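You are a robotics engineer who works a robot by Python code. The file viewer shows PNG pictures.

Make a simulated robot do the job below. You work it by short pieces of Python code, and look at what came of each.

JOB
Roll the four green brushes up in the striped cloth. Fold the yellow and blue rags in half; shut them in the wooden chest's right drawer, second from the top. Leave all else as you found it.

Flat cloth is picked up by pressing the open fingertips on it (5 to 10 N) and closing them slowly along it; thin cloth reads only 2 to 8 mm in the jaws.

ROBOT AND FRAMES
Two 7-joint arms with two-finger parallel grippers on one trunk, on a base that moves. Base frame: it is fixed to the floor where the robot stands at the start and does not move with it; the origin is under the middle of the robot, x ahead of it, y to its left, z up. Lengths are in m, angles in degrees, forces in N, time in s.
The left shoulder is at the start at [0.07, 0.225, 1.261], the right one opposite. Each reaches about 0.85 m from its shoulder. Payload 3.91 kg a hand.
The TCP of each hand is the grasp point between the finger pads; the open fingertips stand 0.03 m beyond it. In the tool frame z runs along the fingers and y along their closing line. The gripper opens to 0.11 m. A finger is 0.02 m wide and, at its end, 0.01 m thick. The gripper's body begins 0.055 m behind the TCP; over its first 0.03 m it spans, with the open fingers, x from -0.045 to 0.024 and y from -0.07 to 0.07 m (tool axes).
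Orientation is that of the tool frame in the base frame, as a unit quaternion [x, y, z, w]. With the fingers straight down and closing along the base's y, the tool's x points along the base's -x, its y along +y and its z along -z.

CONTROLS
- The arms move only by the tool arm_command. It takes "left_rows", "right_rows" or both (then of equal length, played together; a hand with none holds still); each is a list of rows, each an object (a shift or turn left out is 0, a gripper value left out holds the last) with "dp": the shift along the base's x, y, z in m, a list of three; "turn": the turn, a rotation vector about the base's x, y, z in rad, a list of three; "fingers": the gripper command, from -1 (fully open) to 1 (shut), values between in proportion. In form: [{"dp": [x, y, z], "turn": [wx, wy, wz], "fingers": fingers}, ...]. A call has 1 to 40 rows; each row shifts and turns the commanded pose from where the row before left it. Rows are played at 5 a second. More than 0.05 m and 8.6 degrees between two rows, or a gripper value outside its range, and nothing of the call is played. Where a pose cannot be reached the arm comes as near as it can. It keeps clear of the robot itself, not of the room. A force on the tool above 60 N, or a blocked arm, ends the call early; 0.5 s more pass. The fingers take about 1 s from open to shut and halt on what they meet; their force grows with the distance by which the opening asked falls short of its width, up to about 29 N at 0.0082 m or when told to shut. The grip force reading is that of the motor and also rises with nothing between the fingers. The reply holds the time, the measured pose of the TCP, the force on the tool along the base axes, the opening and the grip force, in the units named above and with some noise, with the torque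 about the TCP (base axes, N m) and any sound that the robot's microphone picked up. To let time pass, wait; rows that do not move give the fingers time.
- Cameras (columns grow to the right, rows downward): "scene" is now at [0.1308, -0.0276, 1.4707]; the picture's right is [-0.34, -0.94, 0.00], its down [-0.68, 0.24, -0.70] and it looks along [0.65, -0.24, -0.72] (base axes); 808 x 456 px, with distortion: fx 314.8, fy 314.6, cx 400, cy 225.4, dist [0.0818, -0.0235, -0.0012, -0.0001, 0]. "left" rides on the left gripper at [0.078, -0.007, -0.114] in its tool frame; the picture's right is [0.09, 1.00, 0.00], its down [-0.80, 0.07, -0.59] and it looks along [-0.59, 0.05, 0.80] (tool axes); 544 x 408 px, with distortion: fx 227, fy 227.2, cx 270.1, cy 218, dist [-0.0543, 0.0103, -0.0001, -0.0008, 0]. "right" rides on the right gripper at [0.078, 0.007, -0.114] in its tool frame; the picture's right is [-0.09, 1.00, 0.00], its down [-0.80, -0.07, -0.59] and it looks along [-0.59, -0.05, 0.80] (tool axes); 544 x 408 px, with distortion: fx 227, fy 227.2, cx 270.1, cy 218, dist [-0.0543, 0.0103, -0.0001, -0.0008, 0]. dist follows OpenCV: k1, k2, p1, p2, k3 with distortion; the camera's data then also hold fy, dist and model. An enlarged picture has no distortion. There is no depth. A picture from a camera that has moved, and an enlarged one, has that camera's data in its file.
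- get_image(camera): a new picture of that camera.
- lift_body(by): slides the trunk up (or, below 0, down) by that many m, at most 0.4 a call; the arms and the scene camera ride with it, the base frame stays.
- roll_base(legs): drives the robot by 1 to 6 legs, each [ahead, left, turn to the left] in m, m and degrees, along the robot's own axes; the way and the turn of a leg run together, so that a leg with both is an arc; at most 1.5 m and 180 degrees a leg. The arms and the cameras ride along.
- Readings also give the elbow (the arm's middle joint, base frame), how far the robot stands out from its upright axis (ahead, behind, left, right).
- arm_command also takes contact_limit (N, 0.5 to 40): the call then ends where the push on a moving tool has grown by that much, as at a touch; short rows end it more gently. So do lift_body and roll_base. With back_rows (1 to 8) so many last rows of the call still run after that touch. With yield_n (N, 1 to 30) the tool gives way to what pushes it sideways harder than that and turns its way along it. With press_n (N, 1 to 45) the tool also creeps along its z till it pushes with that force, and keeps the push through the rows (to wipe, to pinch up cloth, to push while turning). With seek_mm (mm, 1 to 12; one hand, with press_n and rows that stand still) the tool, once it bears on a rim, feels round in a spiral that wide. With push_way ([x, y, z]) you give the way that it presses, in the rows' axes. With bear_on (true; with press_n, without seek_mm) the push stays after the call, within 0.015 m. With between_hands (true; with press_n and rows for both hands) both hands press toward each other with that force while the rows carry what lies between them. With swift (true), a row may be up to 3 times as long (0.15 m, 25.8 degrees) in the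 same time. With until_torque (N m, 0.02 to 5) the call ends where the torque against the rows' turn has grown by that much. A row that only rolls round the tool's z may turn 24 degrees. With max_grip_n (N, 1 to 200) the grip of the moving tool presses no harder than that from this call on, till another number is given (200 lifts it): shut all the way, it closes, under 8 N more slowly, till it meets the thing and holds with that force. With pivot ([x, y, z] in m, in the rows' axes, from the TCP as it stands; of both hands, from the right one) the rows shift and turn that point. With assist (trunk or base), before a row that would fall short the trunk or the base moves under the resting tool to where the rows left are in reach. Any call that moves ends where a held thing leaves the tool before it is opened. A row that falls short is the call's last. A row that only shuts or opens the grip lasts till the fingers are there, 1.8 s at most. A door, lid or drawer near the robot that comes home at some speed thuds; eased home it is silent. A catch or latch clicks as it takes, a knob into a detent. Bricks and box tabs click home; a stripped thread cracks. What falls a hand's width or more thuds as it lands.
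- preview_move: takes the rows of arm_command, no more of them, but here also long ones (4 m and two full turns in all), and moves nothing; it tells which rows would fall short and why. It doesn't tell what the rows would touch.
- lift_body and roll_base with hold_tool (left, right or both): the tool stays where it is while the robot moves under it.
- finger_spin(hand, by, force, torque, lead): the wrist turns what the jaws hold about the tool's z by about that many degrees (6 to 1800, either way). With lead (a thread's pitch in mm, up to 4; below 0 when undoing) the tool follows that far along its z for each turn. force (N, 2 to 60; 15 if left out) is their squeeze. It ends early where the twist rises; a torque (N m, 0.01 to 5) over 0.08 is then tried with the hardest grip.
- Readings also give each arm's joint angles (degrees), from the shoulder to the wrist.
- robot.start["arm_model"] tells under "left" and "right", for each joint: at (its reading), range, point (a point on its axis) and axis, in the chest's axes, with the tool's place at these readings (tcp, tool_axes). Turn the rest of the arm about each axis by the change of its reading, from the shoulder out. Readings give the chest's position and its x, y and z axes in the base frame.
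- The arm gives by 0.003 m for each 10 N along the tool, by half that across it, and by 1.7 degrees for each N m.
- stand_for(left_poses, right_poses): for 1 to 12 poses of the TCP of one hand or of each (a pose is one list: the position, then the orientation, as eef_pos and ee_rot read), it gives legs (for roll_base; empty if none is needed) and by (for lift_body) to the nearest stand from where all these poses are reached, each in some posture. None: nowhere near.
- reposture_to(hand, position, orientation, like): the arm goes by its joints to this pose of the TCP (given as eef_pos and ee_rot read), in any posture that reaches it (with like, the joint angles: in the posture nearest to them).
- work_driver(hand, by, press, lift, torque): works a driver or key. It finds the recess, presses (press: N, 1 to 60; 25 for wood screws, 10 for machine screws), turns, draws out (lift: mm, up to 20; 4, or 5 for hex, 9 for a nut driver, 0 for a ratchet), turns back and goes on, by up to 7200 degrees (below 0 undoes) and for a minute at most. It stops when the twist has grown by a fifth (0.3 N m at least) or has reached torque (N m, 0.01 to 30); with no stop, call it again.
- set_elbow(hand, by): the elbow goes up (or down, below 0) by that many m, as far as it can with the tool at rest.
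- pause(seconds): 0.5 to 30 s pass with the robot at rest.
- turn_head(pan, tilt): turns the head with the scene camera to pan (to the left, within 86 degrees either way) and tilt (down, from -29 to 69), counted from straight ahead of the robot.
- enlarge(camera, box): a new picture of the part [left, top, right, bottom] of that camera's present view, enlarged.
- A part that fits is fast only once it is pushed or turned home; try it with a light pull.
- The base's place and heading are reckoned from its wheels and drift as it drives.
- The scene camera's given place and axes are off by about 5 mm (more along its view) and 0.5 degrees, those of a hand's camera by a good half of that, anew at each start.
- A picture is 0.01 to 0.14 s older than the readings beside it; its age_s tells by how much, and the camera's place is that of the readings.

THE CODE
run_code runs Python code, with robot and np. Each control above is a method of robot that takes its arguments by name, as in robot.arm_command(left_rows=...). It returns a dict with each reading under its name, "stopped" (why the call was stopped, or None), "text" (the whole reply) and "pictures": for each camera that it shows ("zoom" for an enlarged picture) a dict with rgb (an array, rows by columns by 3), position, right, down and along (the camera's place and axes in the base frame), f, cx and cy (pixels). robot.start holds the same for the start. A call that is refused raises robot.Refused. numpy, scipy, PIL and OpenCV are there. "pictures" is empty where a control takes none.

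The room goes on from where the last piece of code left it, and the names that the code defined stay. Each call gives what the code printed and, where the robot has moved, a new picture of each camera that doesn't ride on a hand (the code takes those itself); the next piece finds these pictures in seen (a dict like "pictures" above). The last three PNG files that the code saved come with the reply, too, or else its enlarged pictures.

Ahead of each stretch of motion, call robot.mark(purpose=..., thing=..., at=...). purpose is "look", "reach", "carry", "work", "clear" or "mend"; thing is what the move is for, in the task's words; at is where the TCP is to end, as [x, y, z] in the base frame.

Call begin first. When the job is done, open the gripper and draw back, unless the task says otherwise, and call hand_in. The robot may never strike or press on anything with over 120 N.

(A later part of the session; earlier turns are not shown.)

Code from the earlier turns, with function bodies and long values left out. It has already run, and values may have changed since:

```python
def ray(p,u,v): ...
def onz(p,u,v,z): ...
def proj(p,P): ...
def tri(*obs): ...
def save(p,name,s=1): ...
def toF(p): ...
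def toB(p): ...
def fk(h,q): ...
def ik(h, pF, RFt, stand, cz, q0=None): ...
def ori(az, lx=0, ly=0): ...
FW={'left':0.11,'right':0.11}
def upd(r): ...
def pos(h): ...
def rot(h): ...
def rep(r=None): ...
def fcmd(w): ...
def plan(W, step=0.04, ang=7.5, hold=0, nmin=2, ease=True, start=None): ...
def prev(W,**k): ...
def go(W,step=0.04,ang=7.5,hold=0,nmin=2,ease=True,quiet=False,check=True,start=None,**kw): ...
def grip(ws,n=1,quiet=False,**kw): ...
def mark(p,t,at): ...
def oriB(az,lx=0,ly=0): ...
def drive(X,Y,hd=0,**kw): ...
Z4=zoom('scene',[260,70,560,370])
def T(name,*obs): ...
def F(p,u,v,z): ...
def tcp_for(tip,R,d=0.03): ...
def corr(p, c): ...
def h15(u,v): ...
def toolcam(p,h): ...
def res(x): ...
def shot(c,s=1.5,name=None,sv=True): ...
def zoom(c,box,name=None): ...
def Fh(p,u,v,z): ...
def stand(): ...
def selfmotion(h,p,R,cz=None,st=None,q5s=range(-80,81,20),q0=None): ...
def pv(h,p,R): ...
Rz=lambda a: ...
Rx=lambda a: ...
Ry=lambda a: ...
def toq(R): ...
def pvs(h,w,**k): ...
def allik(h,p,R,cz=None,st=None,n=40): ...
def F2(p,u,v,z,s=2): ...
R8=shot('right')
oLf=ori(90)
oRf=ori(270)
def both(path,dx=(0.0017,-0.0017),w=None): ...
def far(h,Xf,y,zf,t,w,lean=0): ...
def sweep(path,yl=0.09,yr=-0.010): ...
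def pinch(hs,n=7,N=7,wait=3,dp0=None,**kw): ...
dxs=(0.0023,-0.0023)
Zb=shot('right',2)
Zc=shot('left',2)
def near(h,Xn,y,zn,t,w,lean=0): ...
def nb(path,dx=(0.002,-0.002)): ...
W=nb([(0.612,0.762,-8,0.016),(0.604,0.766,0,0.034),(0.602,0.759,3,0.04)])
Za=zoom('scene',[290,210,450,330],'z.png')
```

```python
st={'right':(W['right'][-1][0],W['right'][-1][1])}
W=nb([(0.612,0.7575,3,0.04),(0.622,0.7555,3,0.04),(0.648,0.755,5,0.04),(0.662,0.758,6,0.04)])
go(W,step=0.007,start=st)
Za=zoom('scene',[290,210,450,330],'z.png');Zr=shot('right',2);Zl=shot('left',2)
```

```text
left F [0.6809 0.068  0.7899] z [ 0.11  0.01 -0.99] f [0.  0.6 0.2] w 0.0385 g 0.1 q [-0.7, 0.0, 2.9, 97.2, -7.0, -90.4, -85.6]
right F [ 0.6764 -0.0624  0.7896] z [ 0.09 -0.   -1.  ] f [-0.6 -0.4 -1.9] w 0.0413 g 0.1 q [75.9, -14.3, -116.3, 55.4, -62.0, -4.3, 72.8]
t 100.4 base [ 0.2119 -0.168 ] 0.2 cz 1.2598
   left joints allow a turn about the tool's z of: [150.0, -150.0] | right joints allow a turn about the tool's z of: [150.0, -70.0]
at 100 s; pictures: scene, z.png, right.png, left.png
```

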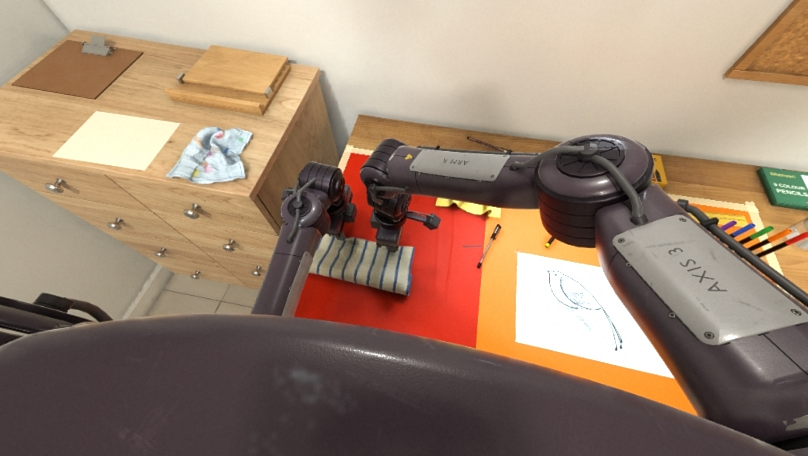

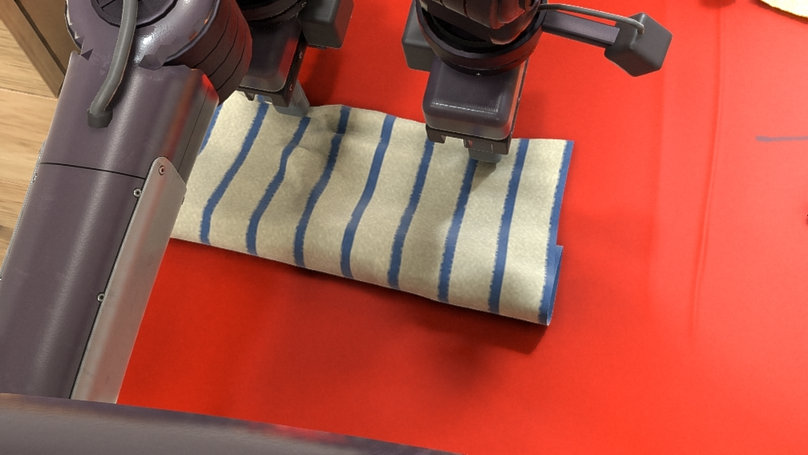

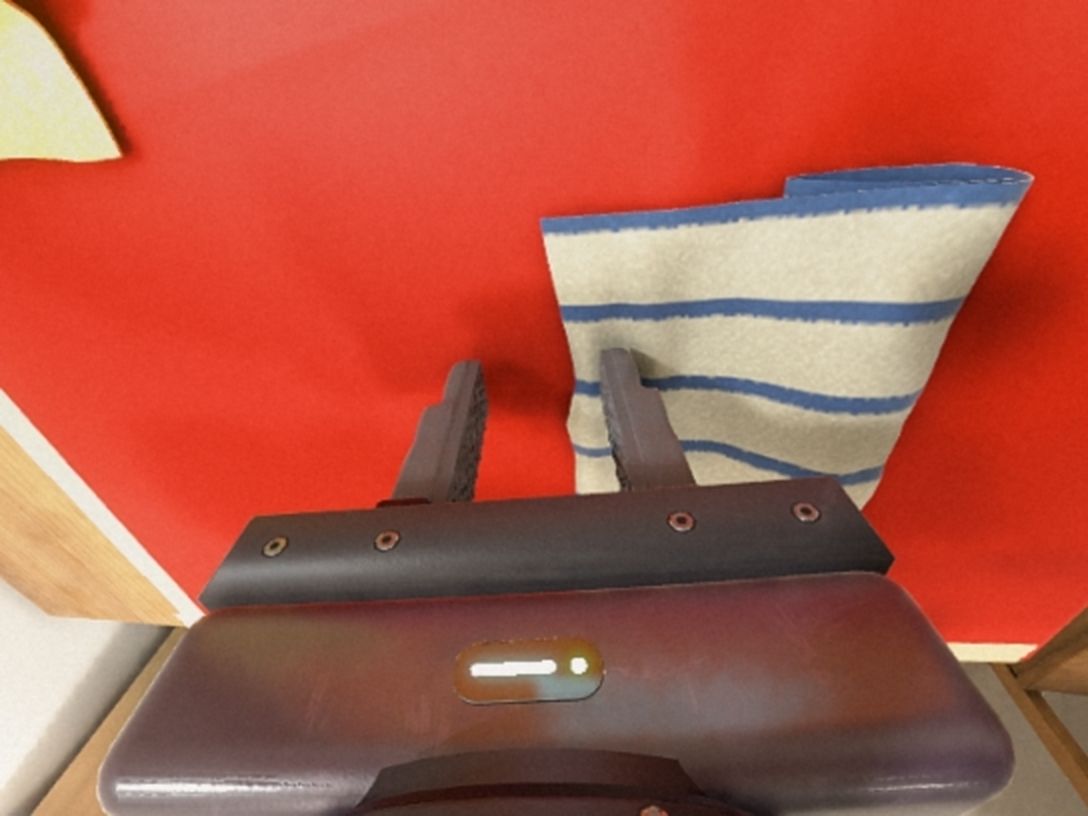

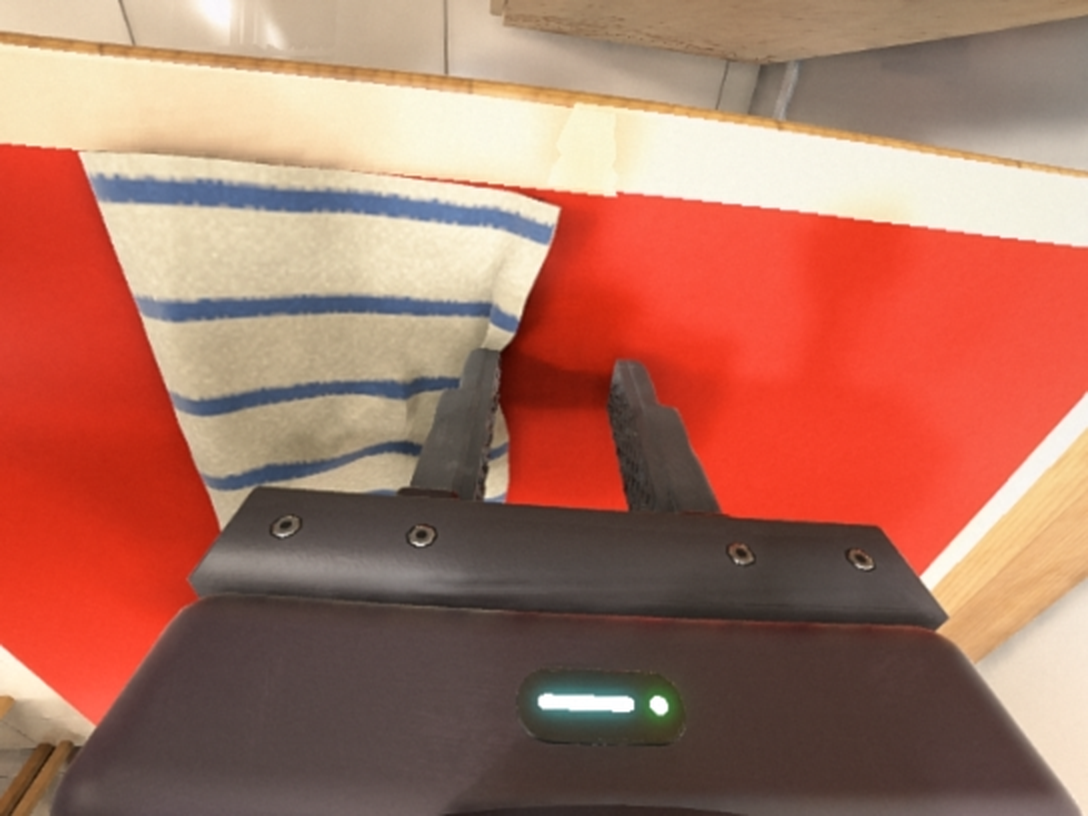

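```python
print('R',F2(Zr,785,182,0.757),F2(Zr,1032,178,0.76),F2(Zr,915,400,0.765),F2(Zr,541,219,0.752))
print('L',F2(Zl,80,152,0.757),F2(Zl,172,395,0.765),F2(Zl,559,208,0.753))
print('S',[F(Za,u,v,0.76).round(4) for u,v in ((205,245),(250,255),(345,277),(445,302),(548,325))],F(Za,561,247,0.757))
mark('work','striped cloth roll',[0.582,-0.062,0.785])
W=both([(0.668,0.775,4,0.05),(0.63,0.795,2,0.07),(0.588,0.792,0,0.074),(0.582,0.778,0,0.074)],dx=(0,0))
go(W,step=[0.015,0.025,0.025,0.01])
Za=zoom('scene',[290,210,450,330],'z.png');Zr=shot('right',2);Zl=shot('left',2)
```

```text
R [ 0.6053 -0.1208  0.757 ] [ 0.5416 -0.119   0.76  ] [ 0.5503 -0.0524  0.765 ] [ 0.6752 -0.1144  0.752 ]
L [0.5558 0.1268 0.757 ] [0.5593 0.06   0.765 ] [0.6798 0.1212 0.753 ]
S [array([0.5577, 0.0894, 0.76  ]), array([0.5573, 0.0606, 0.76  ]), array([0.5562, 0.0005, 0.76  ]), array([ 0.5538, -0.0619,  0.76  ]), array([ 0.5531, -0.1244,  0.76  ])] [ 0.6035 -0.1223  0.757 ]
left F [0.5822 0.0679 0.8075] z [-0.  0. -1.] f [ 0.3 -0.9  0.6] w 0.0735 g 0.1 q [-15.2, -2.7, 5.0, 113.9, -9.3, -98.5, -86.7]
right F [ 0.5821 -0.0621  0.8081] z [ 0.01  0.   -1.  ] f [ 1.5  0.3 -1.9] w 0.0742 g 0.1 q [76.4, -9.5, -112.0, 75.2, -67.5, -8.6, 86.0]
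t 102.5 base [ 0.2119 -0.168 ] 0.2 cz 1.2601
   left joints allow a turn about the tool's z of: [80.0, -70.0] | right joints allow a turn about the tool's z of: [100.0, -120.0]
at 102 s; pictures: scene, z.png, right.png, left.png
```

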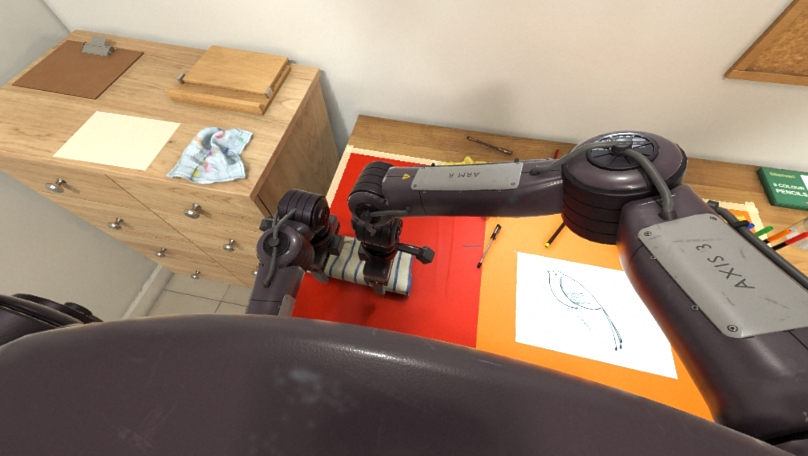

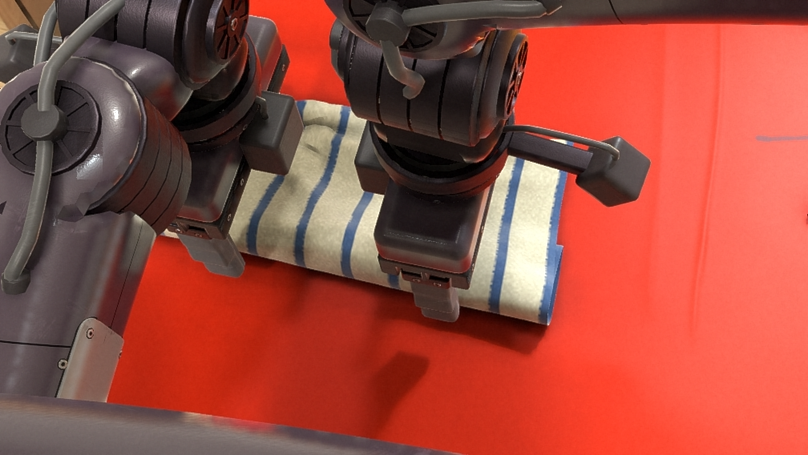

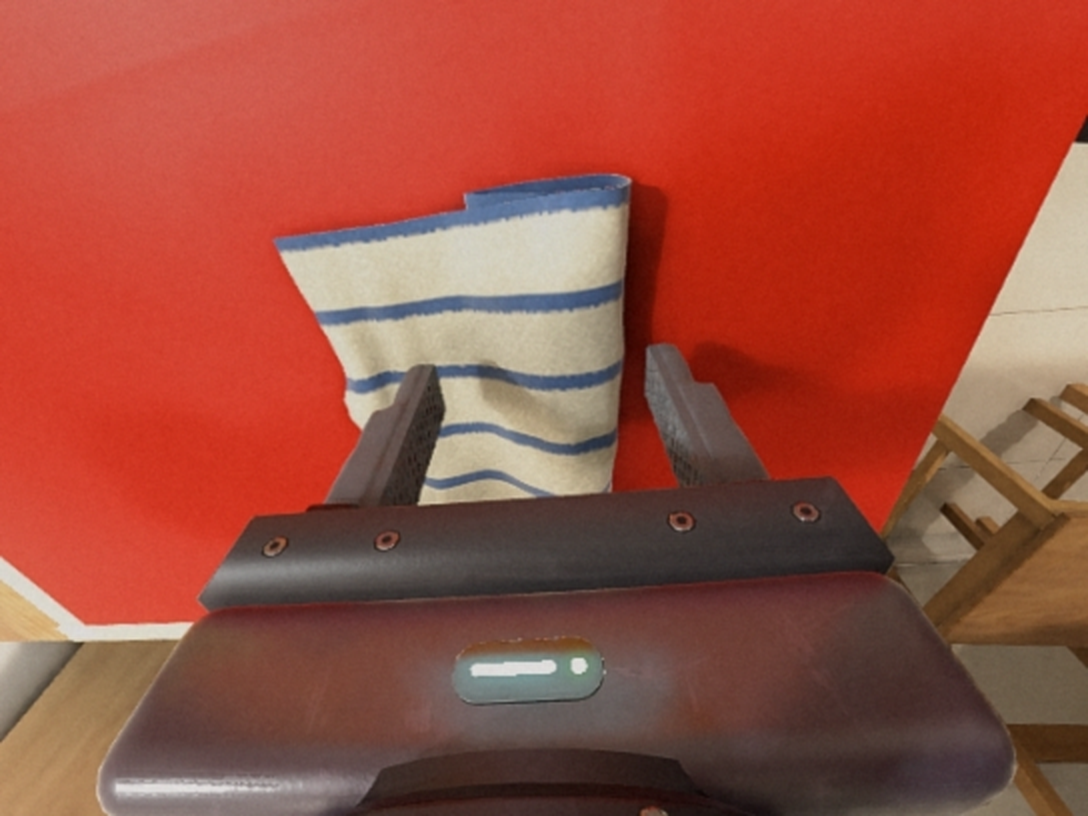

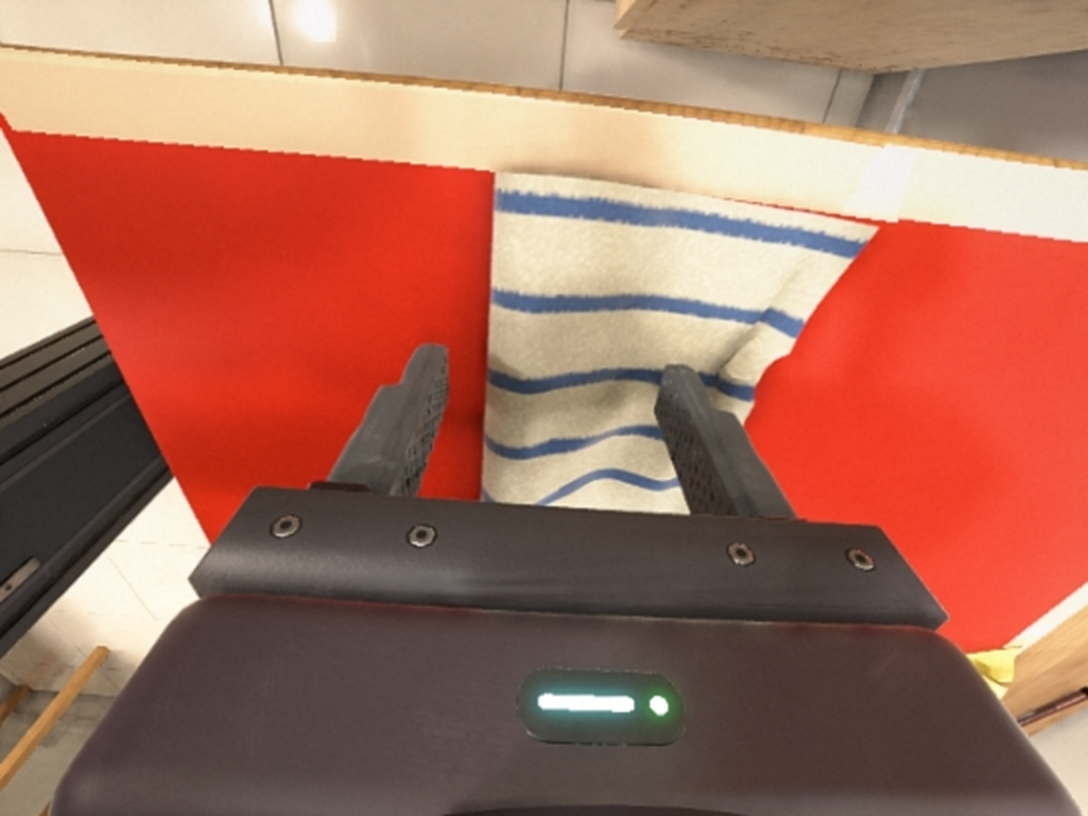

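```python
go(both([(0.5805,0.764,0,0.066),(0.5805,0.7538,0,0.062)],dx=(0.001,-0.001)),step=[0.012,0.006])
r=upd(robot.arm_command(left_rows=[{'fingers':fcmd(w)} for w in (0.056,0.05,0.044,0.038,0.03,0.02,0)],right_rows=[{'fingers':fcmd(w)} for w in (0.056,0.05,0.044,0.038,0.03,0.02,0)],max_grip_n=14));rep(r);FW.update(left=0,right=0)
Za=zoom('scene',[290,210,450,330],'z.png');Zr=zoom('right',[180,50,420,270],'right.png');Zl=zoom('left',[150,50,390,270],'left.png')
```

```text
left F [0.582  0.0676 0.784 ] z [ 0.  0. -1.] f [-0.6  1.2  0.3] w 0.0626 g 0.0 q [-15.8, -1.9, 4.7, 110.5, -9.2, -94.3, -85.6]
right F [ 0.5791 -0.0617  0.7833] z [ 0. -0. -1.] f [ 0.6  0.1 -2.4] w 0.0633 g 0.1 q [73.5, -10.7, -114.1, 71.7, -65.3, -9.4, 84.2]
t 103.7 base [ 0.2118 -0.168 ] 0.2 cz 1.2601
   left joints allow a turn about the tool's z of: [110.0, -80.0] | right joints allow a turn about the tool's z of: [110.0, -100.0]
left F [0.581  0.0679 0.7851] z [ 0.   -0.01 -1.  ] f [-0.  -0.3  2.9] w 0.0189 g 12.7 q [-15.7, -2.5, 5.2, 110.7, -9.5, -94.6, -86.3]
right F [ 0.5789 -0.0615  0.7848] z [ 0.01 -0.   -1.  ] f [ 0.4  0.3 -0.7] w 0.0178 g 13.8 q [73.5, -10.6, -113.8, 71.8, -65.5, -9.6, 84.3]
t 112.7 base [ 0.2118 -0.168 ] 0.2 cz 1.2601
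   left joints allow a turn about the tool's z of: [110.0, -80.0] | right joints allow a turn about the tool's z of: [110.0, -100.0]
at 113 s; pictures: scene, z.png, right.png, left.png
```

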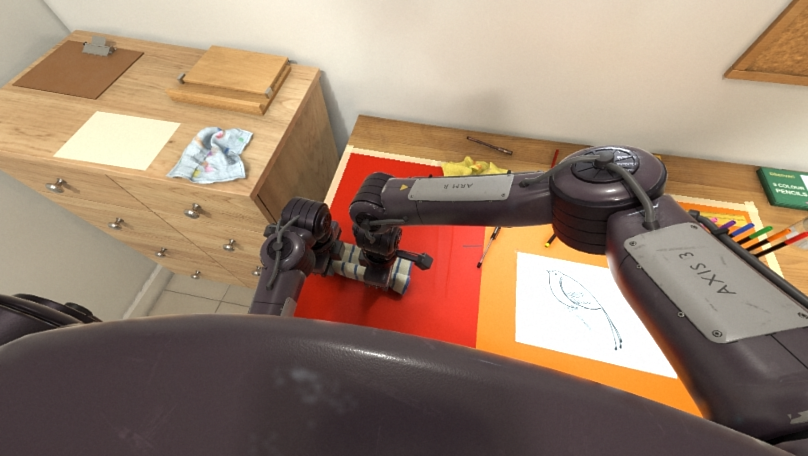

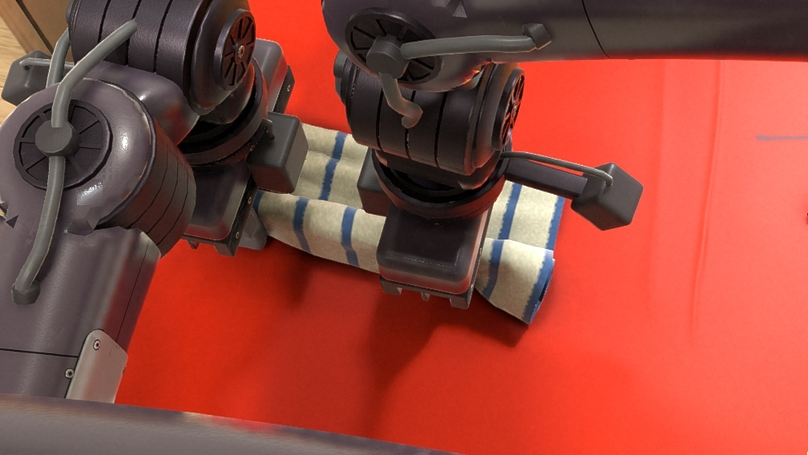

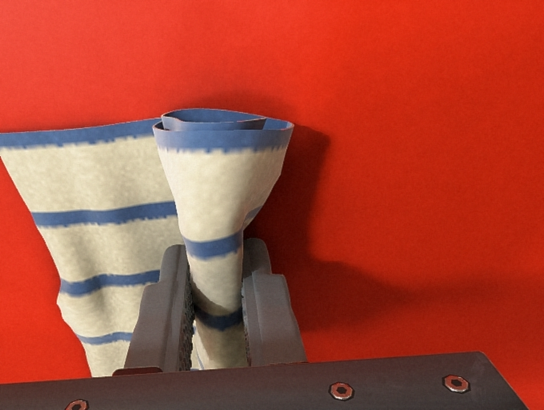

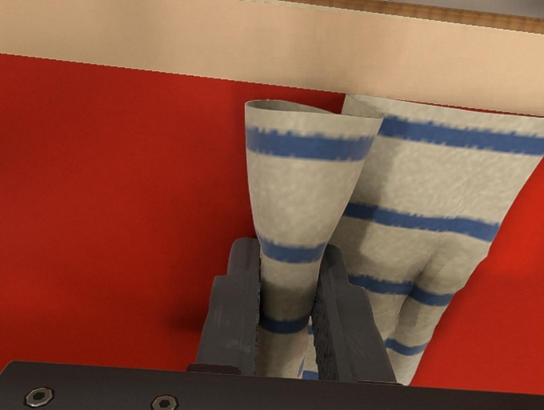

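```python
W=both([(0.579,0.775,3),(0.568,0.81,18),(0.556,0.836,35)],dx=(0.001,-0.001))
go(W,step=[0.012,0.016,0.016],ang=6)
Za=zoom('scene',[290,210,450,330],'z.png');Zr=shot('right',2);Zl=shot('left',2)
prev(both([(0.60,0.812,42),(0.632,0.787,48),(0.65,0.767,50)],dx=(0.001,-0.001)),step=0.012)
```

```text
Traceback (most recent call last):
  File "code60", line 3, in <module>
    go(W,step=[0.012,0.016,0.016],ang=6)
    ~~^^^^^^^^^^^^^^^^^^^^^^^^^^^^^^^^^^
  File "code8", line 58, in go
    if 'every row is in reach' not in t: raise RuntimeError('not moved: '+t)
                                         ^^^^^^^^^^^^^^^^^^^^^^^^^^^^^^^^^^^
RuntimeError: not moved: right hand would fall short: row 9 (row 9: the arm would meet the robot's body; short by 0.003 m and 2.0 degrees; another posture of the arm reaches the last pose; with assist the robot looks for a place from which the rows are in reach)
at 116 s; pictures: scene
```

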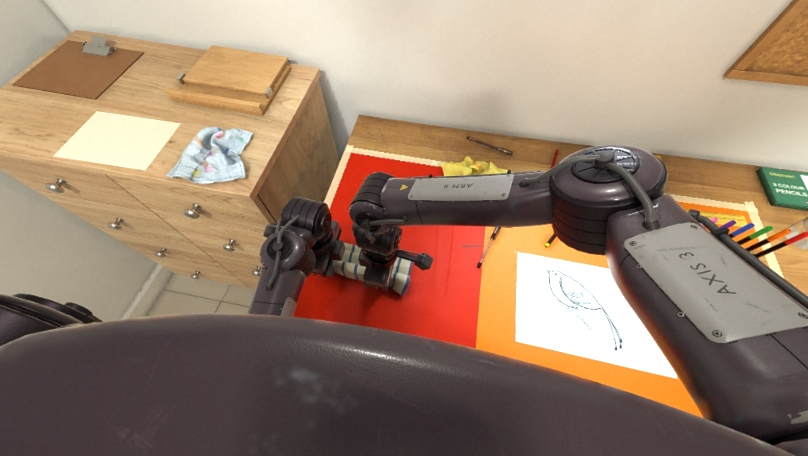

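```python
up=[(0.579,0.775,0),(0.570,0.81,3),(0.56,0.836,6)];dn=[(0.60,0.815,15),(0.632,0.790,35),(0.65,0.768,50)]
if prev(both(up+dn,dx=(0.001,-0.001)),step=0.016,ang=6):
    go(both(up,dx=(0.001,-0.001)),step=[0.012,0.016,0.016],ang=6)
    Za=zoom('scene',[290,210,450,330],'z.png');Zr=shot('right',2);Zl=shot('left',2)
```

```text
15 rows: every row is in reach
left F [0.5581 0.0675 0.8653] z [ 0.1  -0.   -0.99] f [-0.7 -1.6 -1.7] w 0.0182 g 13.6 q [-22.4, -3.7, 4.6, 128.7, -6.4, -100.1, -89.7]
right F [ 0.5567 -0.062   0.8653] z [ 0.1  0.  -1. ] f [ 3.   2.  -3.6] w 0.0171 g 13.4 q [83.7, -8.7, -109.1, 89.8, -72.6, -11.9, 98.7]
t 121.1 base [ 0.2119 -0.168 ] 0.2 cz 1.2593
   left joints allow a turn about the tool's z of: [40.0, -60.0] | right joints allow a turn about the tool's z of: [80.0, -140.0]
at 122 s; pictures: scene, z.png, right.png, left.png
```

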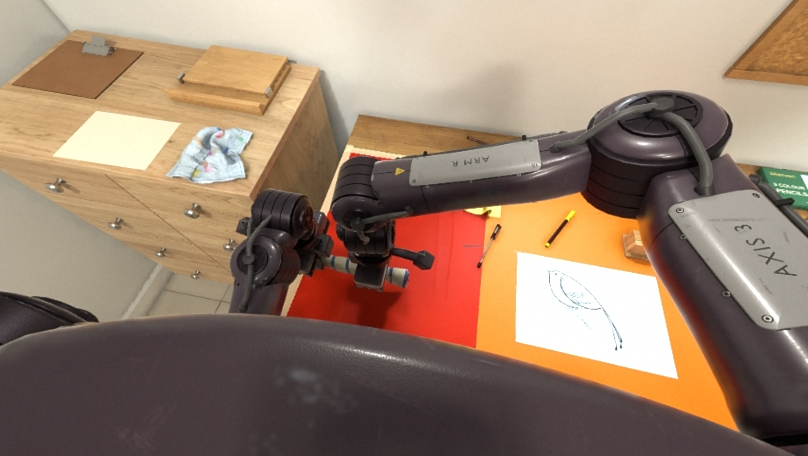

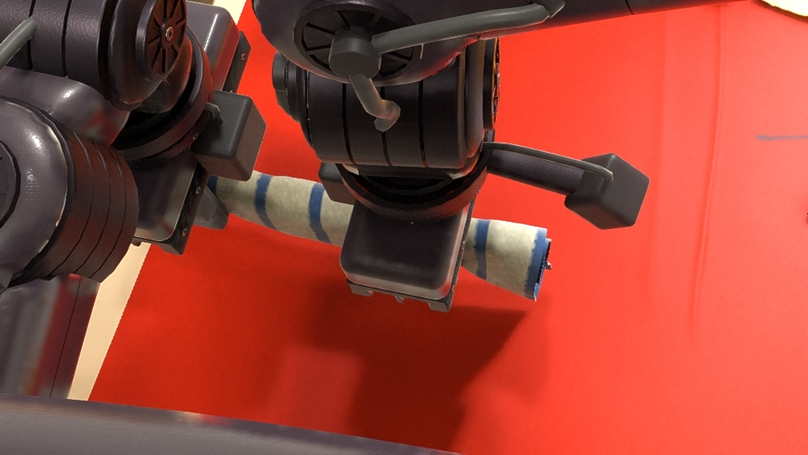

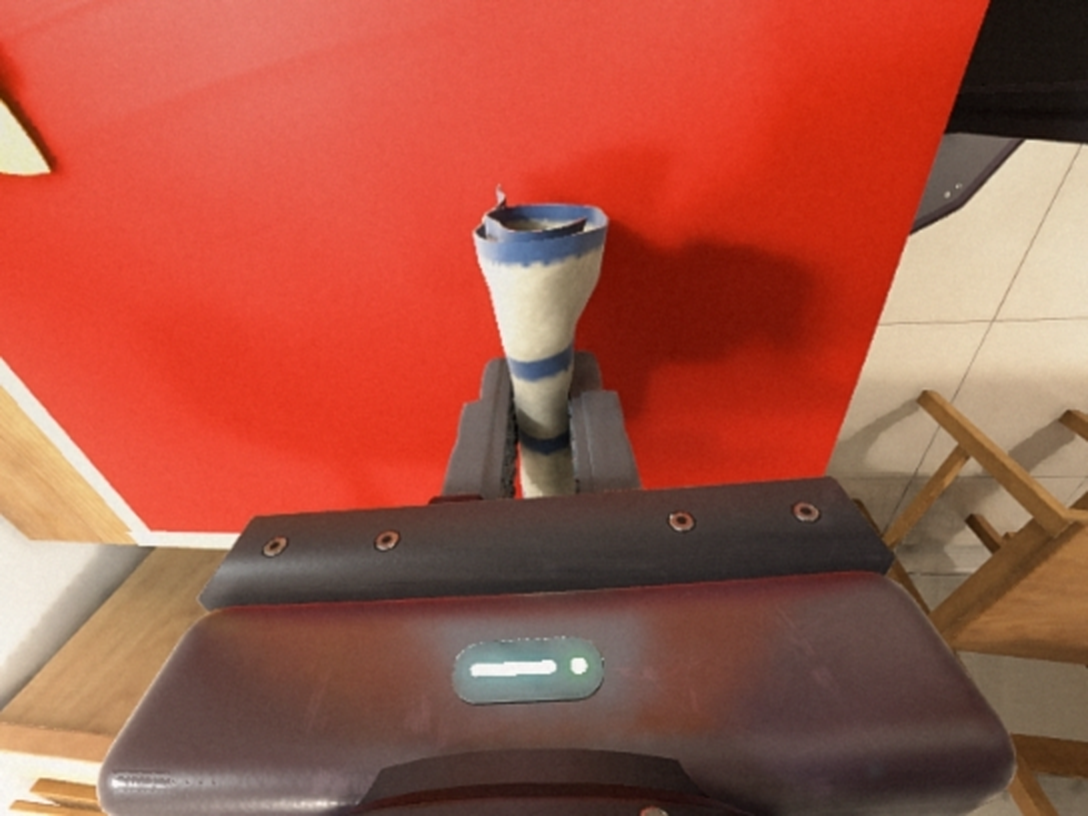

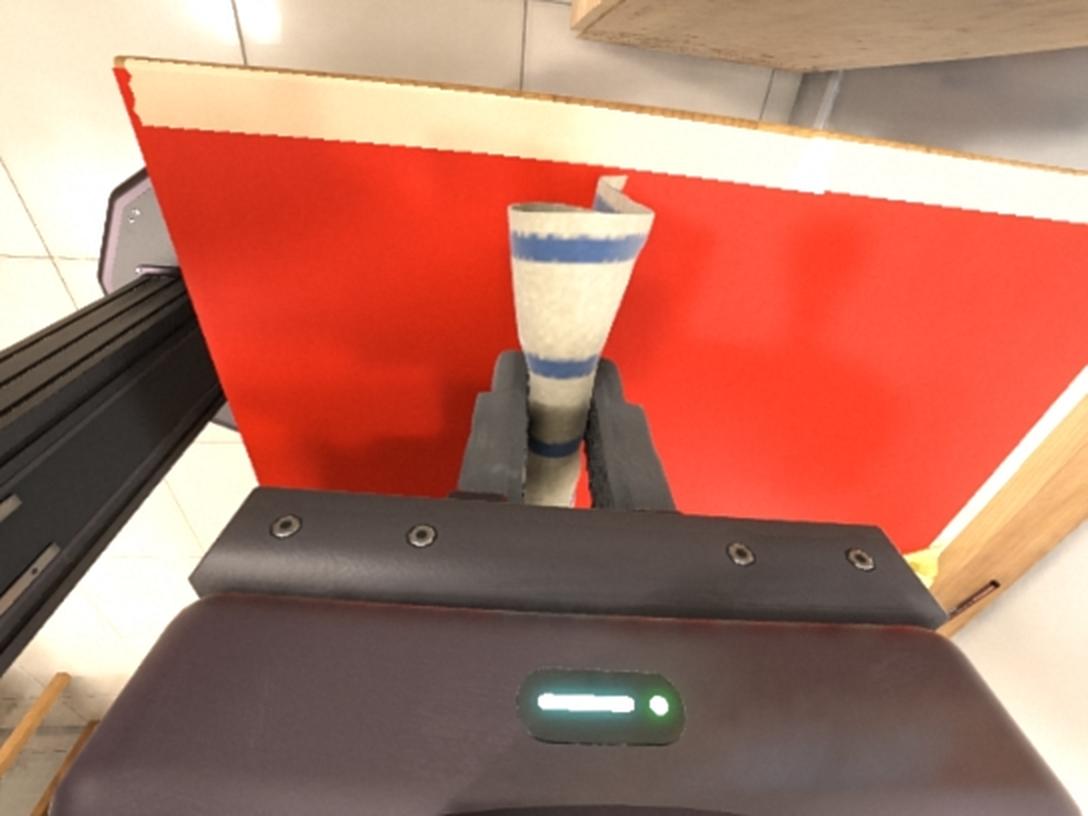

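```python
go(both([(0.585,0.823,10),(0.612,0.812,18),(0.642,0.790,36),(0.662,0.7685,50)],dx=(0.001,-0.001)),step=0.012,ang=6)
Za=zoom('scene',[290,200,450,320],'z.png');Zr=shot('right',2);Zl=shot('left',2)
```

```text
left F [0.6395 0.0681 0.7874] z [ 0.77 -0.   -0.64] f [-0.8 -1.1  0.5] w 0.0143 g 14.3 q [-31.7, 0.1, 2.4, 111.4, -2.8, -29.2, -88.8]
right F [ 0.6373 -0.0623  0.7872] z [ 0.77 -0.   -0.64] f [ 0.9  0.7 -0.3] w 0.0129 g 11.8 q [65.7, -15.5, -123.9, 73.7, -61.7, -65.6, 94.6]
t 127.5 base [ 0.2119 -0.168 ] 0.2 cz 1.2599
   left joints allow a turn about the tool's z of: [140.0, -20.0] | right joints allow a turn about the tool's z of: [240.0, -10.0]
at 129 s; pictures: scene, z.png, right.png, left.png
```

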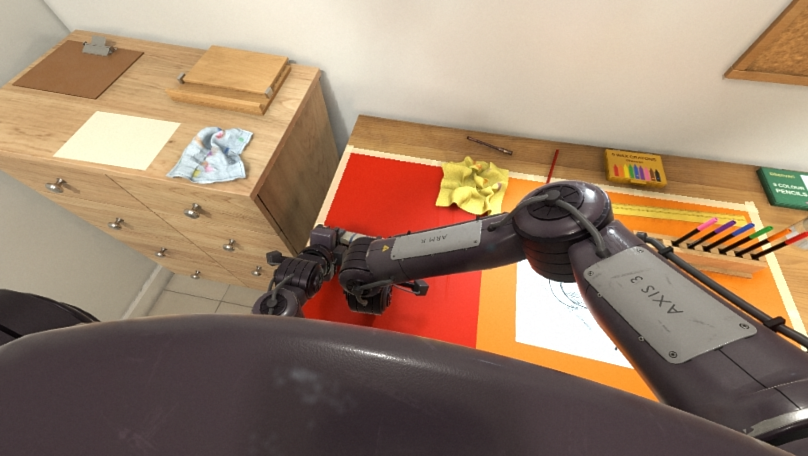

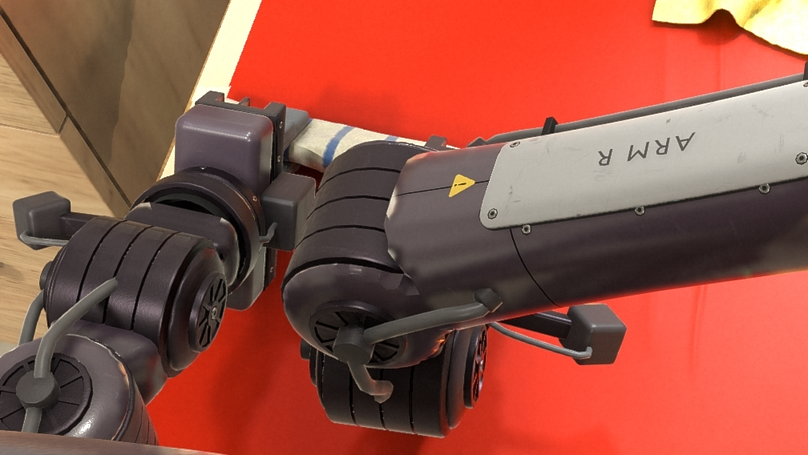

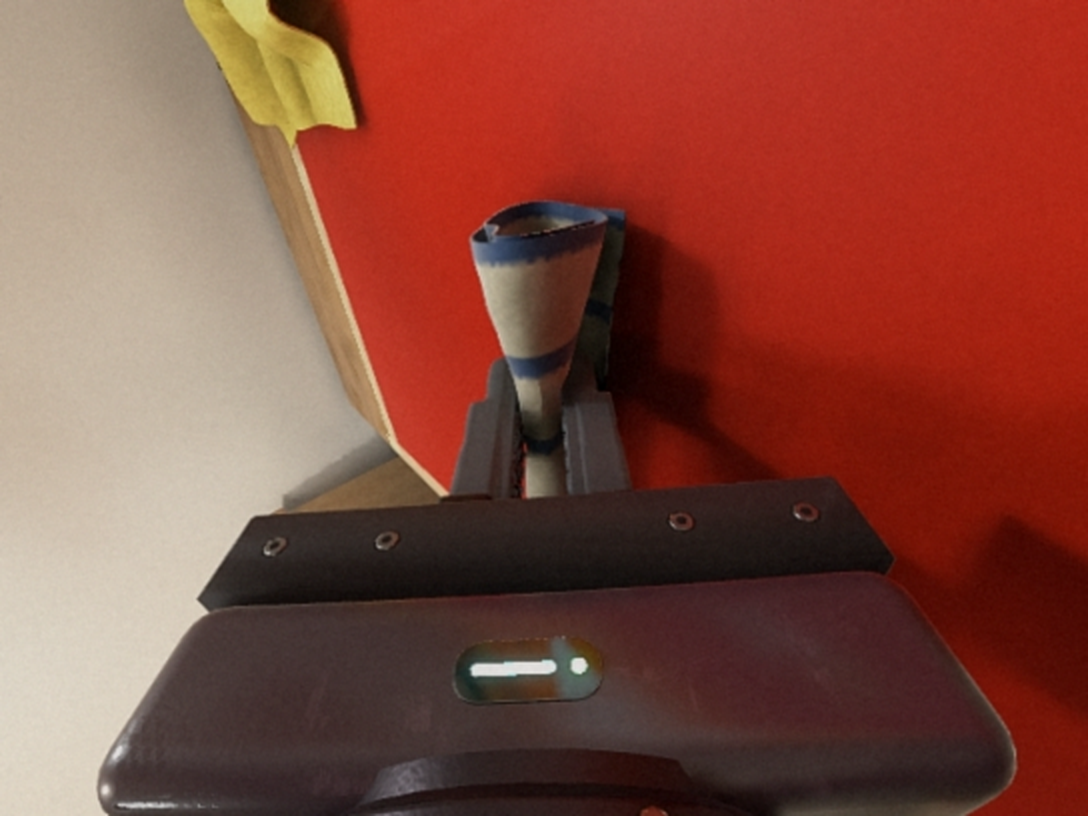

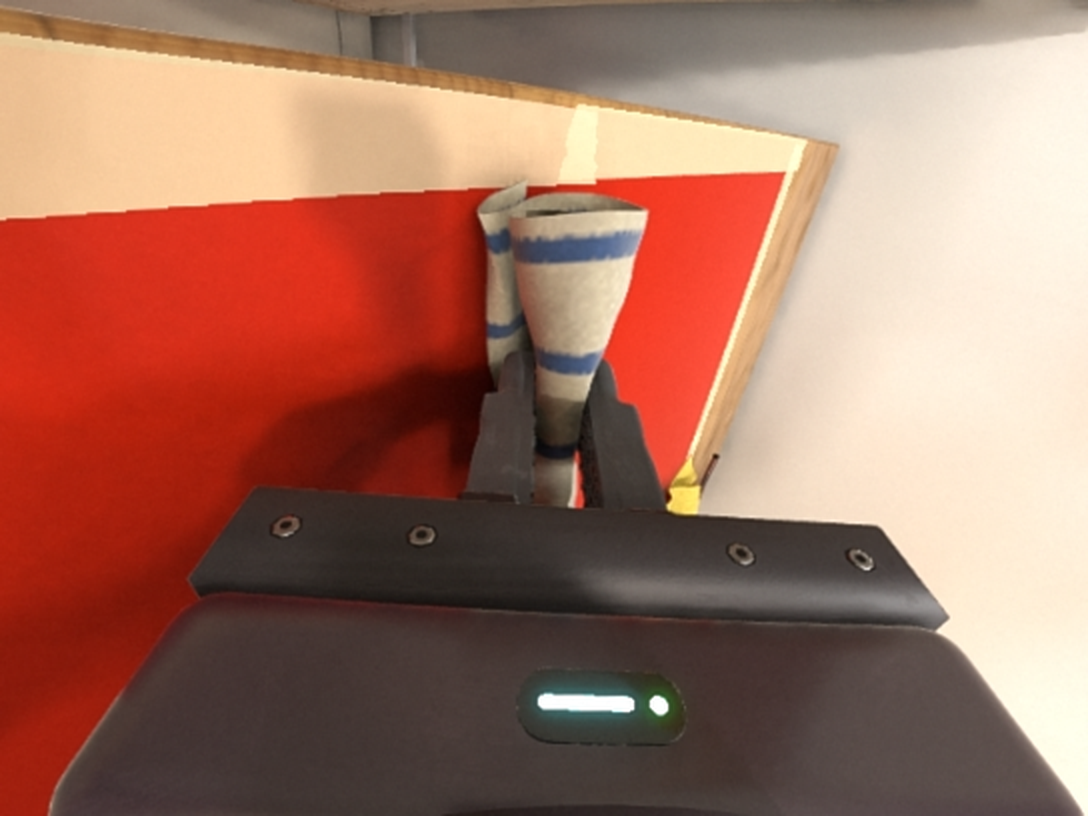

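```python
Zr=zoom('right',[215,85,335,205],'right.png');Zl=zoom('left',[220,80,340,200],'left.png')
print(F2(Zl,0,0,0.752,1))
```

```text
[0.6168 0.1327 0.752 ]
at 131 s; pictures: right.png, left.png
```

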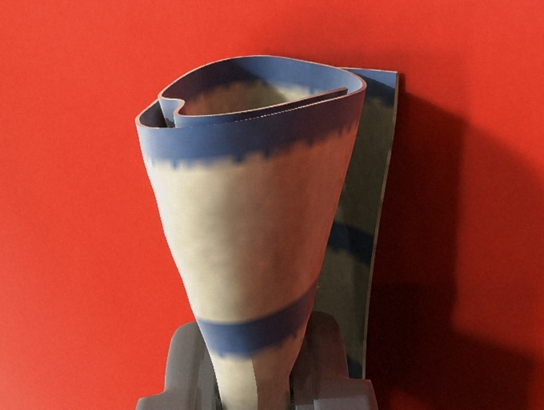

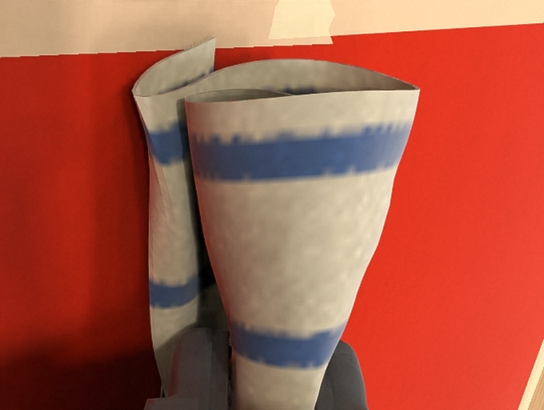

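```python
go(both([(0.697,0.7665,50)],dx=(0.001,-0.001)),step=0.008)
Zr=zoom('right',[215,85,335,205],'right.png');Zl=zoom('left',[220,80,340,200],'left.png')
```

```text
left F [0.6751 0.0684 0.7861] z [ 0.77  0.   -0.64] f [-1.1 -0.6  0. ] w 0.0143 g 13.9 q [-24.9, 0.3, 2.1, 106.7, -2.5, -31.5, -88.9]
right F [ 0.6732 -0.0619  0.7858] z [ 0.76 -0.   -0.65] f [ 1.1 -1.3 -3.6] w 0.0129 g 11.5 q [65.3, -11.0, -120.5, 71.4, -49.6, -64.8, 78.5]
t 135.8 base [ 0.2119 -0.168 ] 0.2 cz 1.2604
   left joints allow a turn about the tool's z of: [150.0, -20.0] | right joints allow a turn about the tool's z of: [160.0, -40.0]
at 136 s; pictures: scene, right.png, left.png
```

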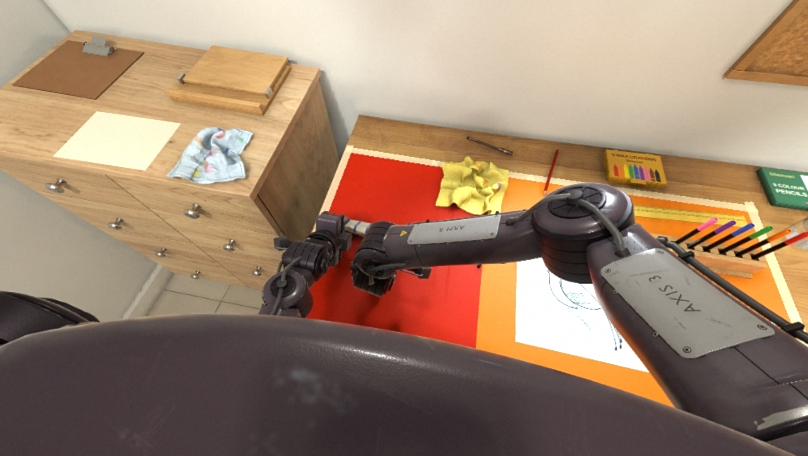

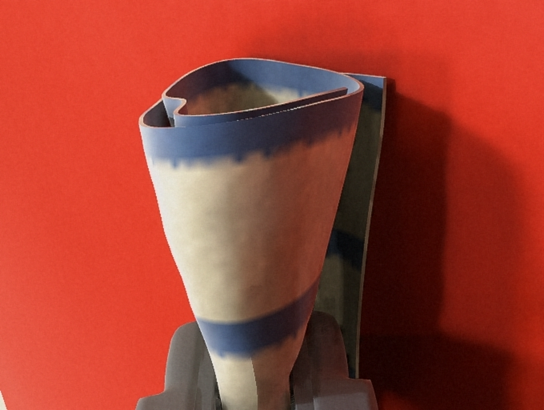

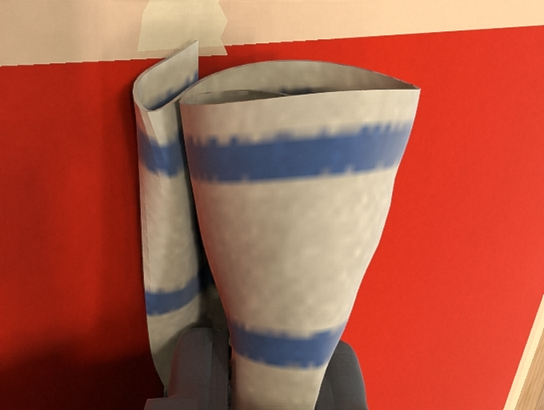

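```python
mark('clear','striped cloth roll',[0.60,-0.062,0.83])
Xn=0.697-0.007*np.cos(np.radians(50));zn=0.7665-0.007*np.sin(np.radians(50))
W=nb([(Xn-0.001,zn,50,0.028),(Xn-0.006,zn,47,0.042),(Xn-0.035,zn+0.001,40,0.05),(Xn-0.065,zn+0.008,33,0.05)],dx=(0.001,-0.001))
W['left']+= [([0.60,0.075,0.835],Ry(-22)@oLf,0.04)];W['right']+=[([0.60,-0.075,0.835],Ry(-22)@oRf,0.04)]
go(W,step=[0.003,0.004,0.008,0.012,0.025],ang=5)
Za=zoom('scene',[290,190,450,310],'z.png');Zr=shot('right',2);Zl=shot('left',2)
```

```text
left F [0.6    0.075  0.8348] z [ 0.38  0.   -0.93] f [ 0.5 -1.1  0.2] w 0.042 g 0.2 q [-25.8, -3.4, 6.3, 124.1, -8.7, -75.9, -88.7]
right F [ 0.6    -0.0748  0.8351] z [ 0.38 -0.   -0.93] f [-0.1  0.4 -3.1] w 0.0403 g 0.1 q [64.7, -3.1, -98.5, 85.5, -80.2, -46.8, 87.9]
t 139.0 base [ 0.2119 -0.168 ] 0.2 cz 1.2599
   left joints allow a turn about the tool's z of: [190.0, -60.0] | right joints allow a turn about the tool's z of: [90.0, -190.0]
at 139 s; pictures: scene, z.png, right.png, left.png
```

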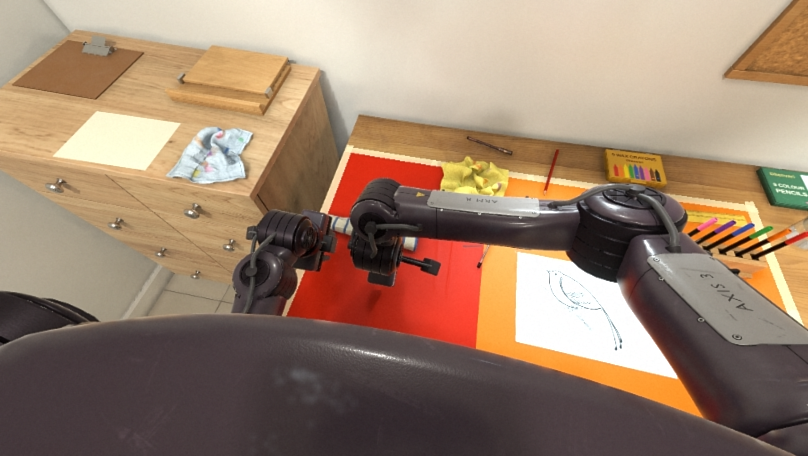

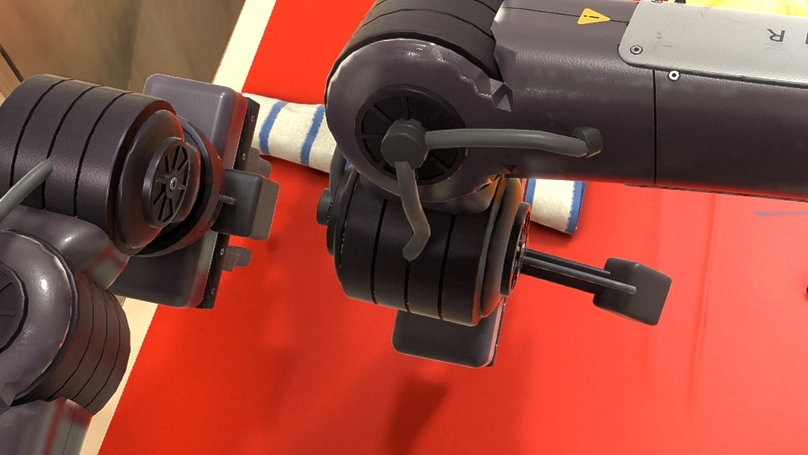

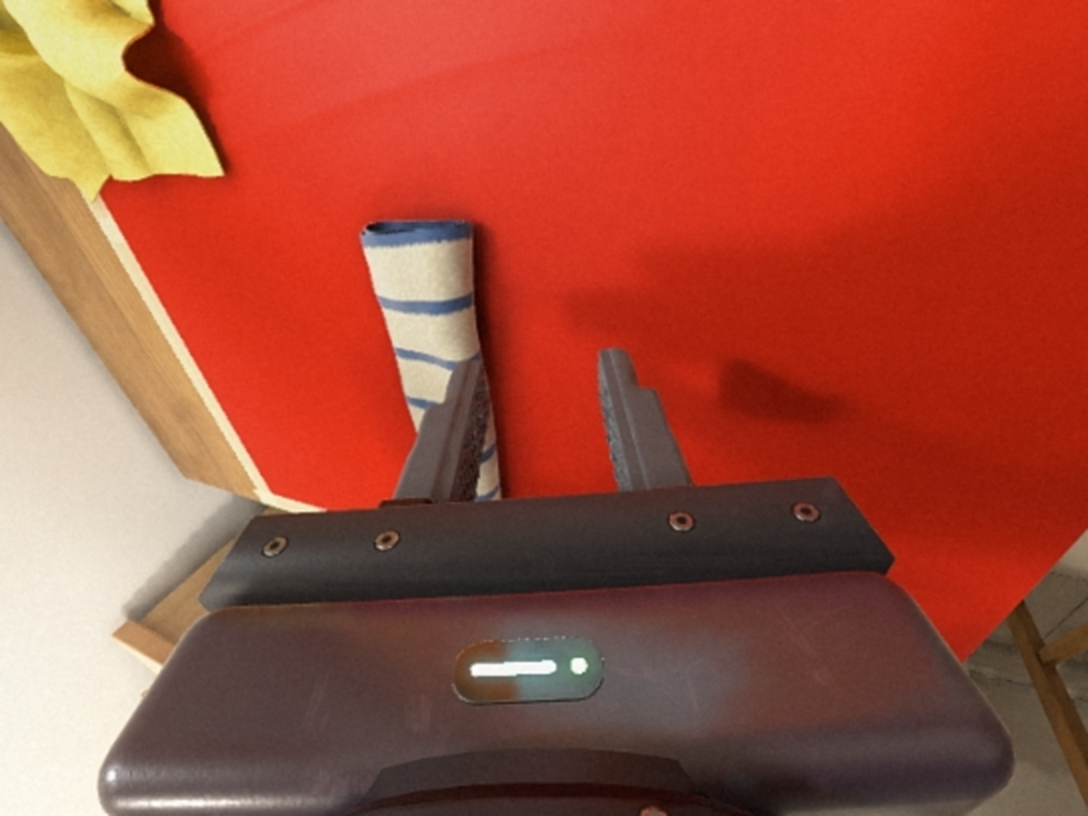

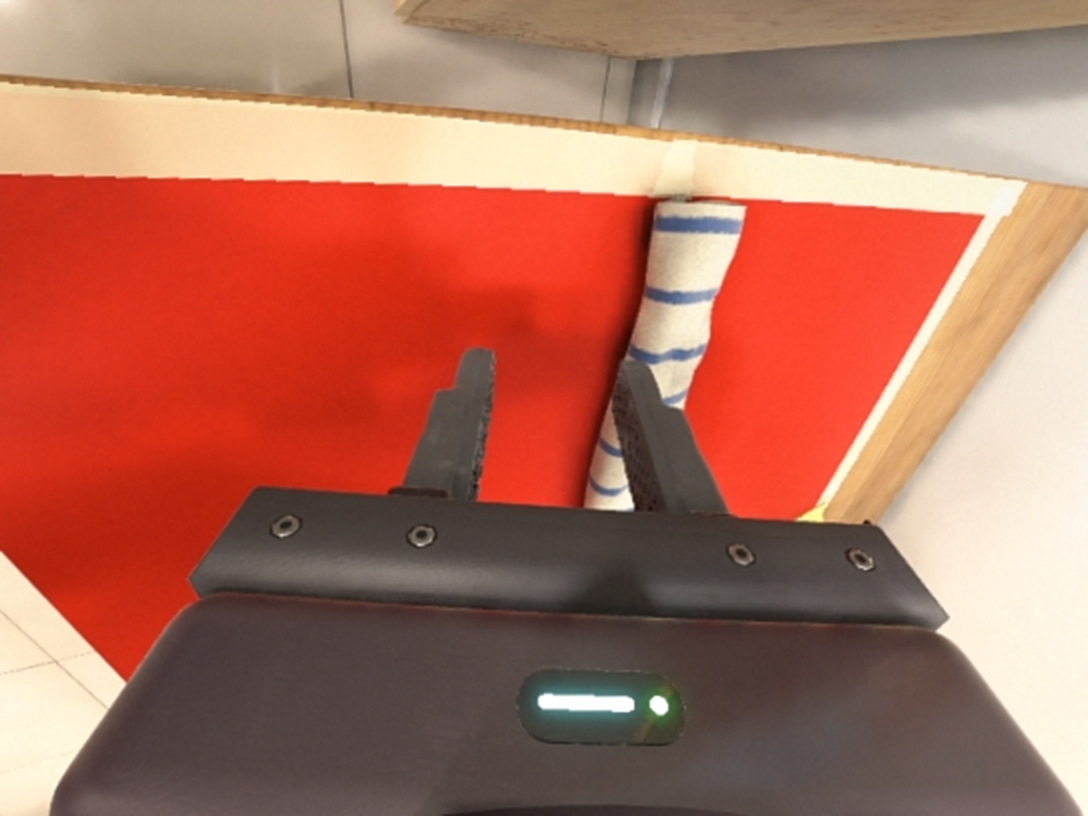

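```python
print('NL',F2(Zr,222,174,0.753),Fh(R8,301,141,0.753),'NR',F(Z4,542,222,0.753),'pen',F(Z4,540,234,0.755))
print('roll',F2(Zr,361,232,0.76),F2(Zr,472,222,0.76),F2(Zl,655,203,0.76),F2(Zl,746,206,0.76))
for dz in (0.05,0.07,0.09):
    print(dz,pvs('left',[([0.72,-0.05,0.88],ori(90,10)),([0.825,-0.165,0.81+dz],oLf),([0.825,-0.165,0.78+dz],oLf)])[:150])
    print(dz,pvs('right',[([0.70,-0.22,0.88],ori(270,10)),([0.82,-0.305,0.81+dz],oRf),([0.82,-0.305,0.78+dz],oRf)])[:150])
```

```text
NL [ 0.8091 -0.1456  0.753 ] [ 0.8083 -0.1466  0.753 ] NR [ 0.8017 -0.3176  0.753 ] pen [ 0.7762 -0.3152  0.755 ]
roll [ 0.719  -0.1155  0.76  ] [ 0.6572 -0.1185  0.76  ] [0.6709 0.1243 0.76  ] [0.7206 0.125  0.76  ]
0.05 would fall short: row 11 (row 11: the arm would meet the other arm; short by 0.019 m and 0.0 degrees; the last pose is in reach with the trunk moved b
0.05 ok
0.07 would fall short: row 11 (row 11: the arm would meet the robot's body; short by 0.011 m and 0.0 degrees; the last pose is in reach with the trunk move
0.07 ok
0.09 ok
0.09 ok
at 139 s; pictures: scene
```

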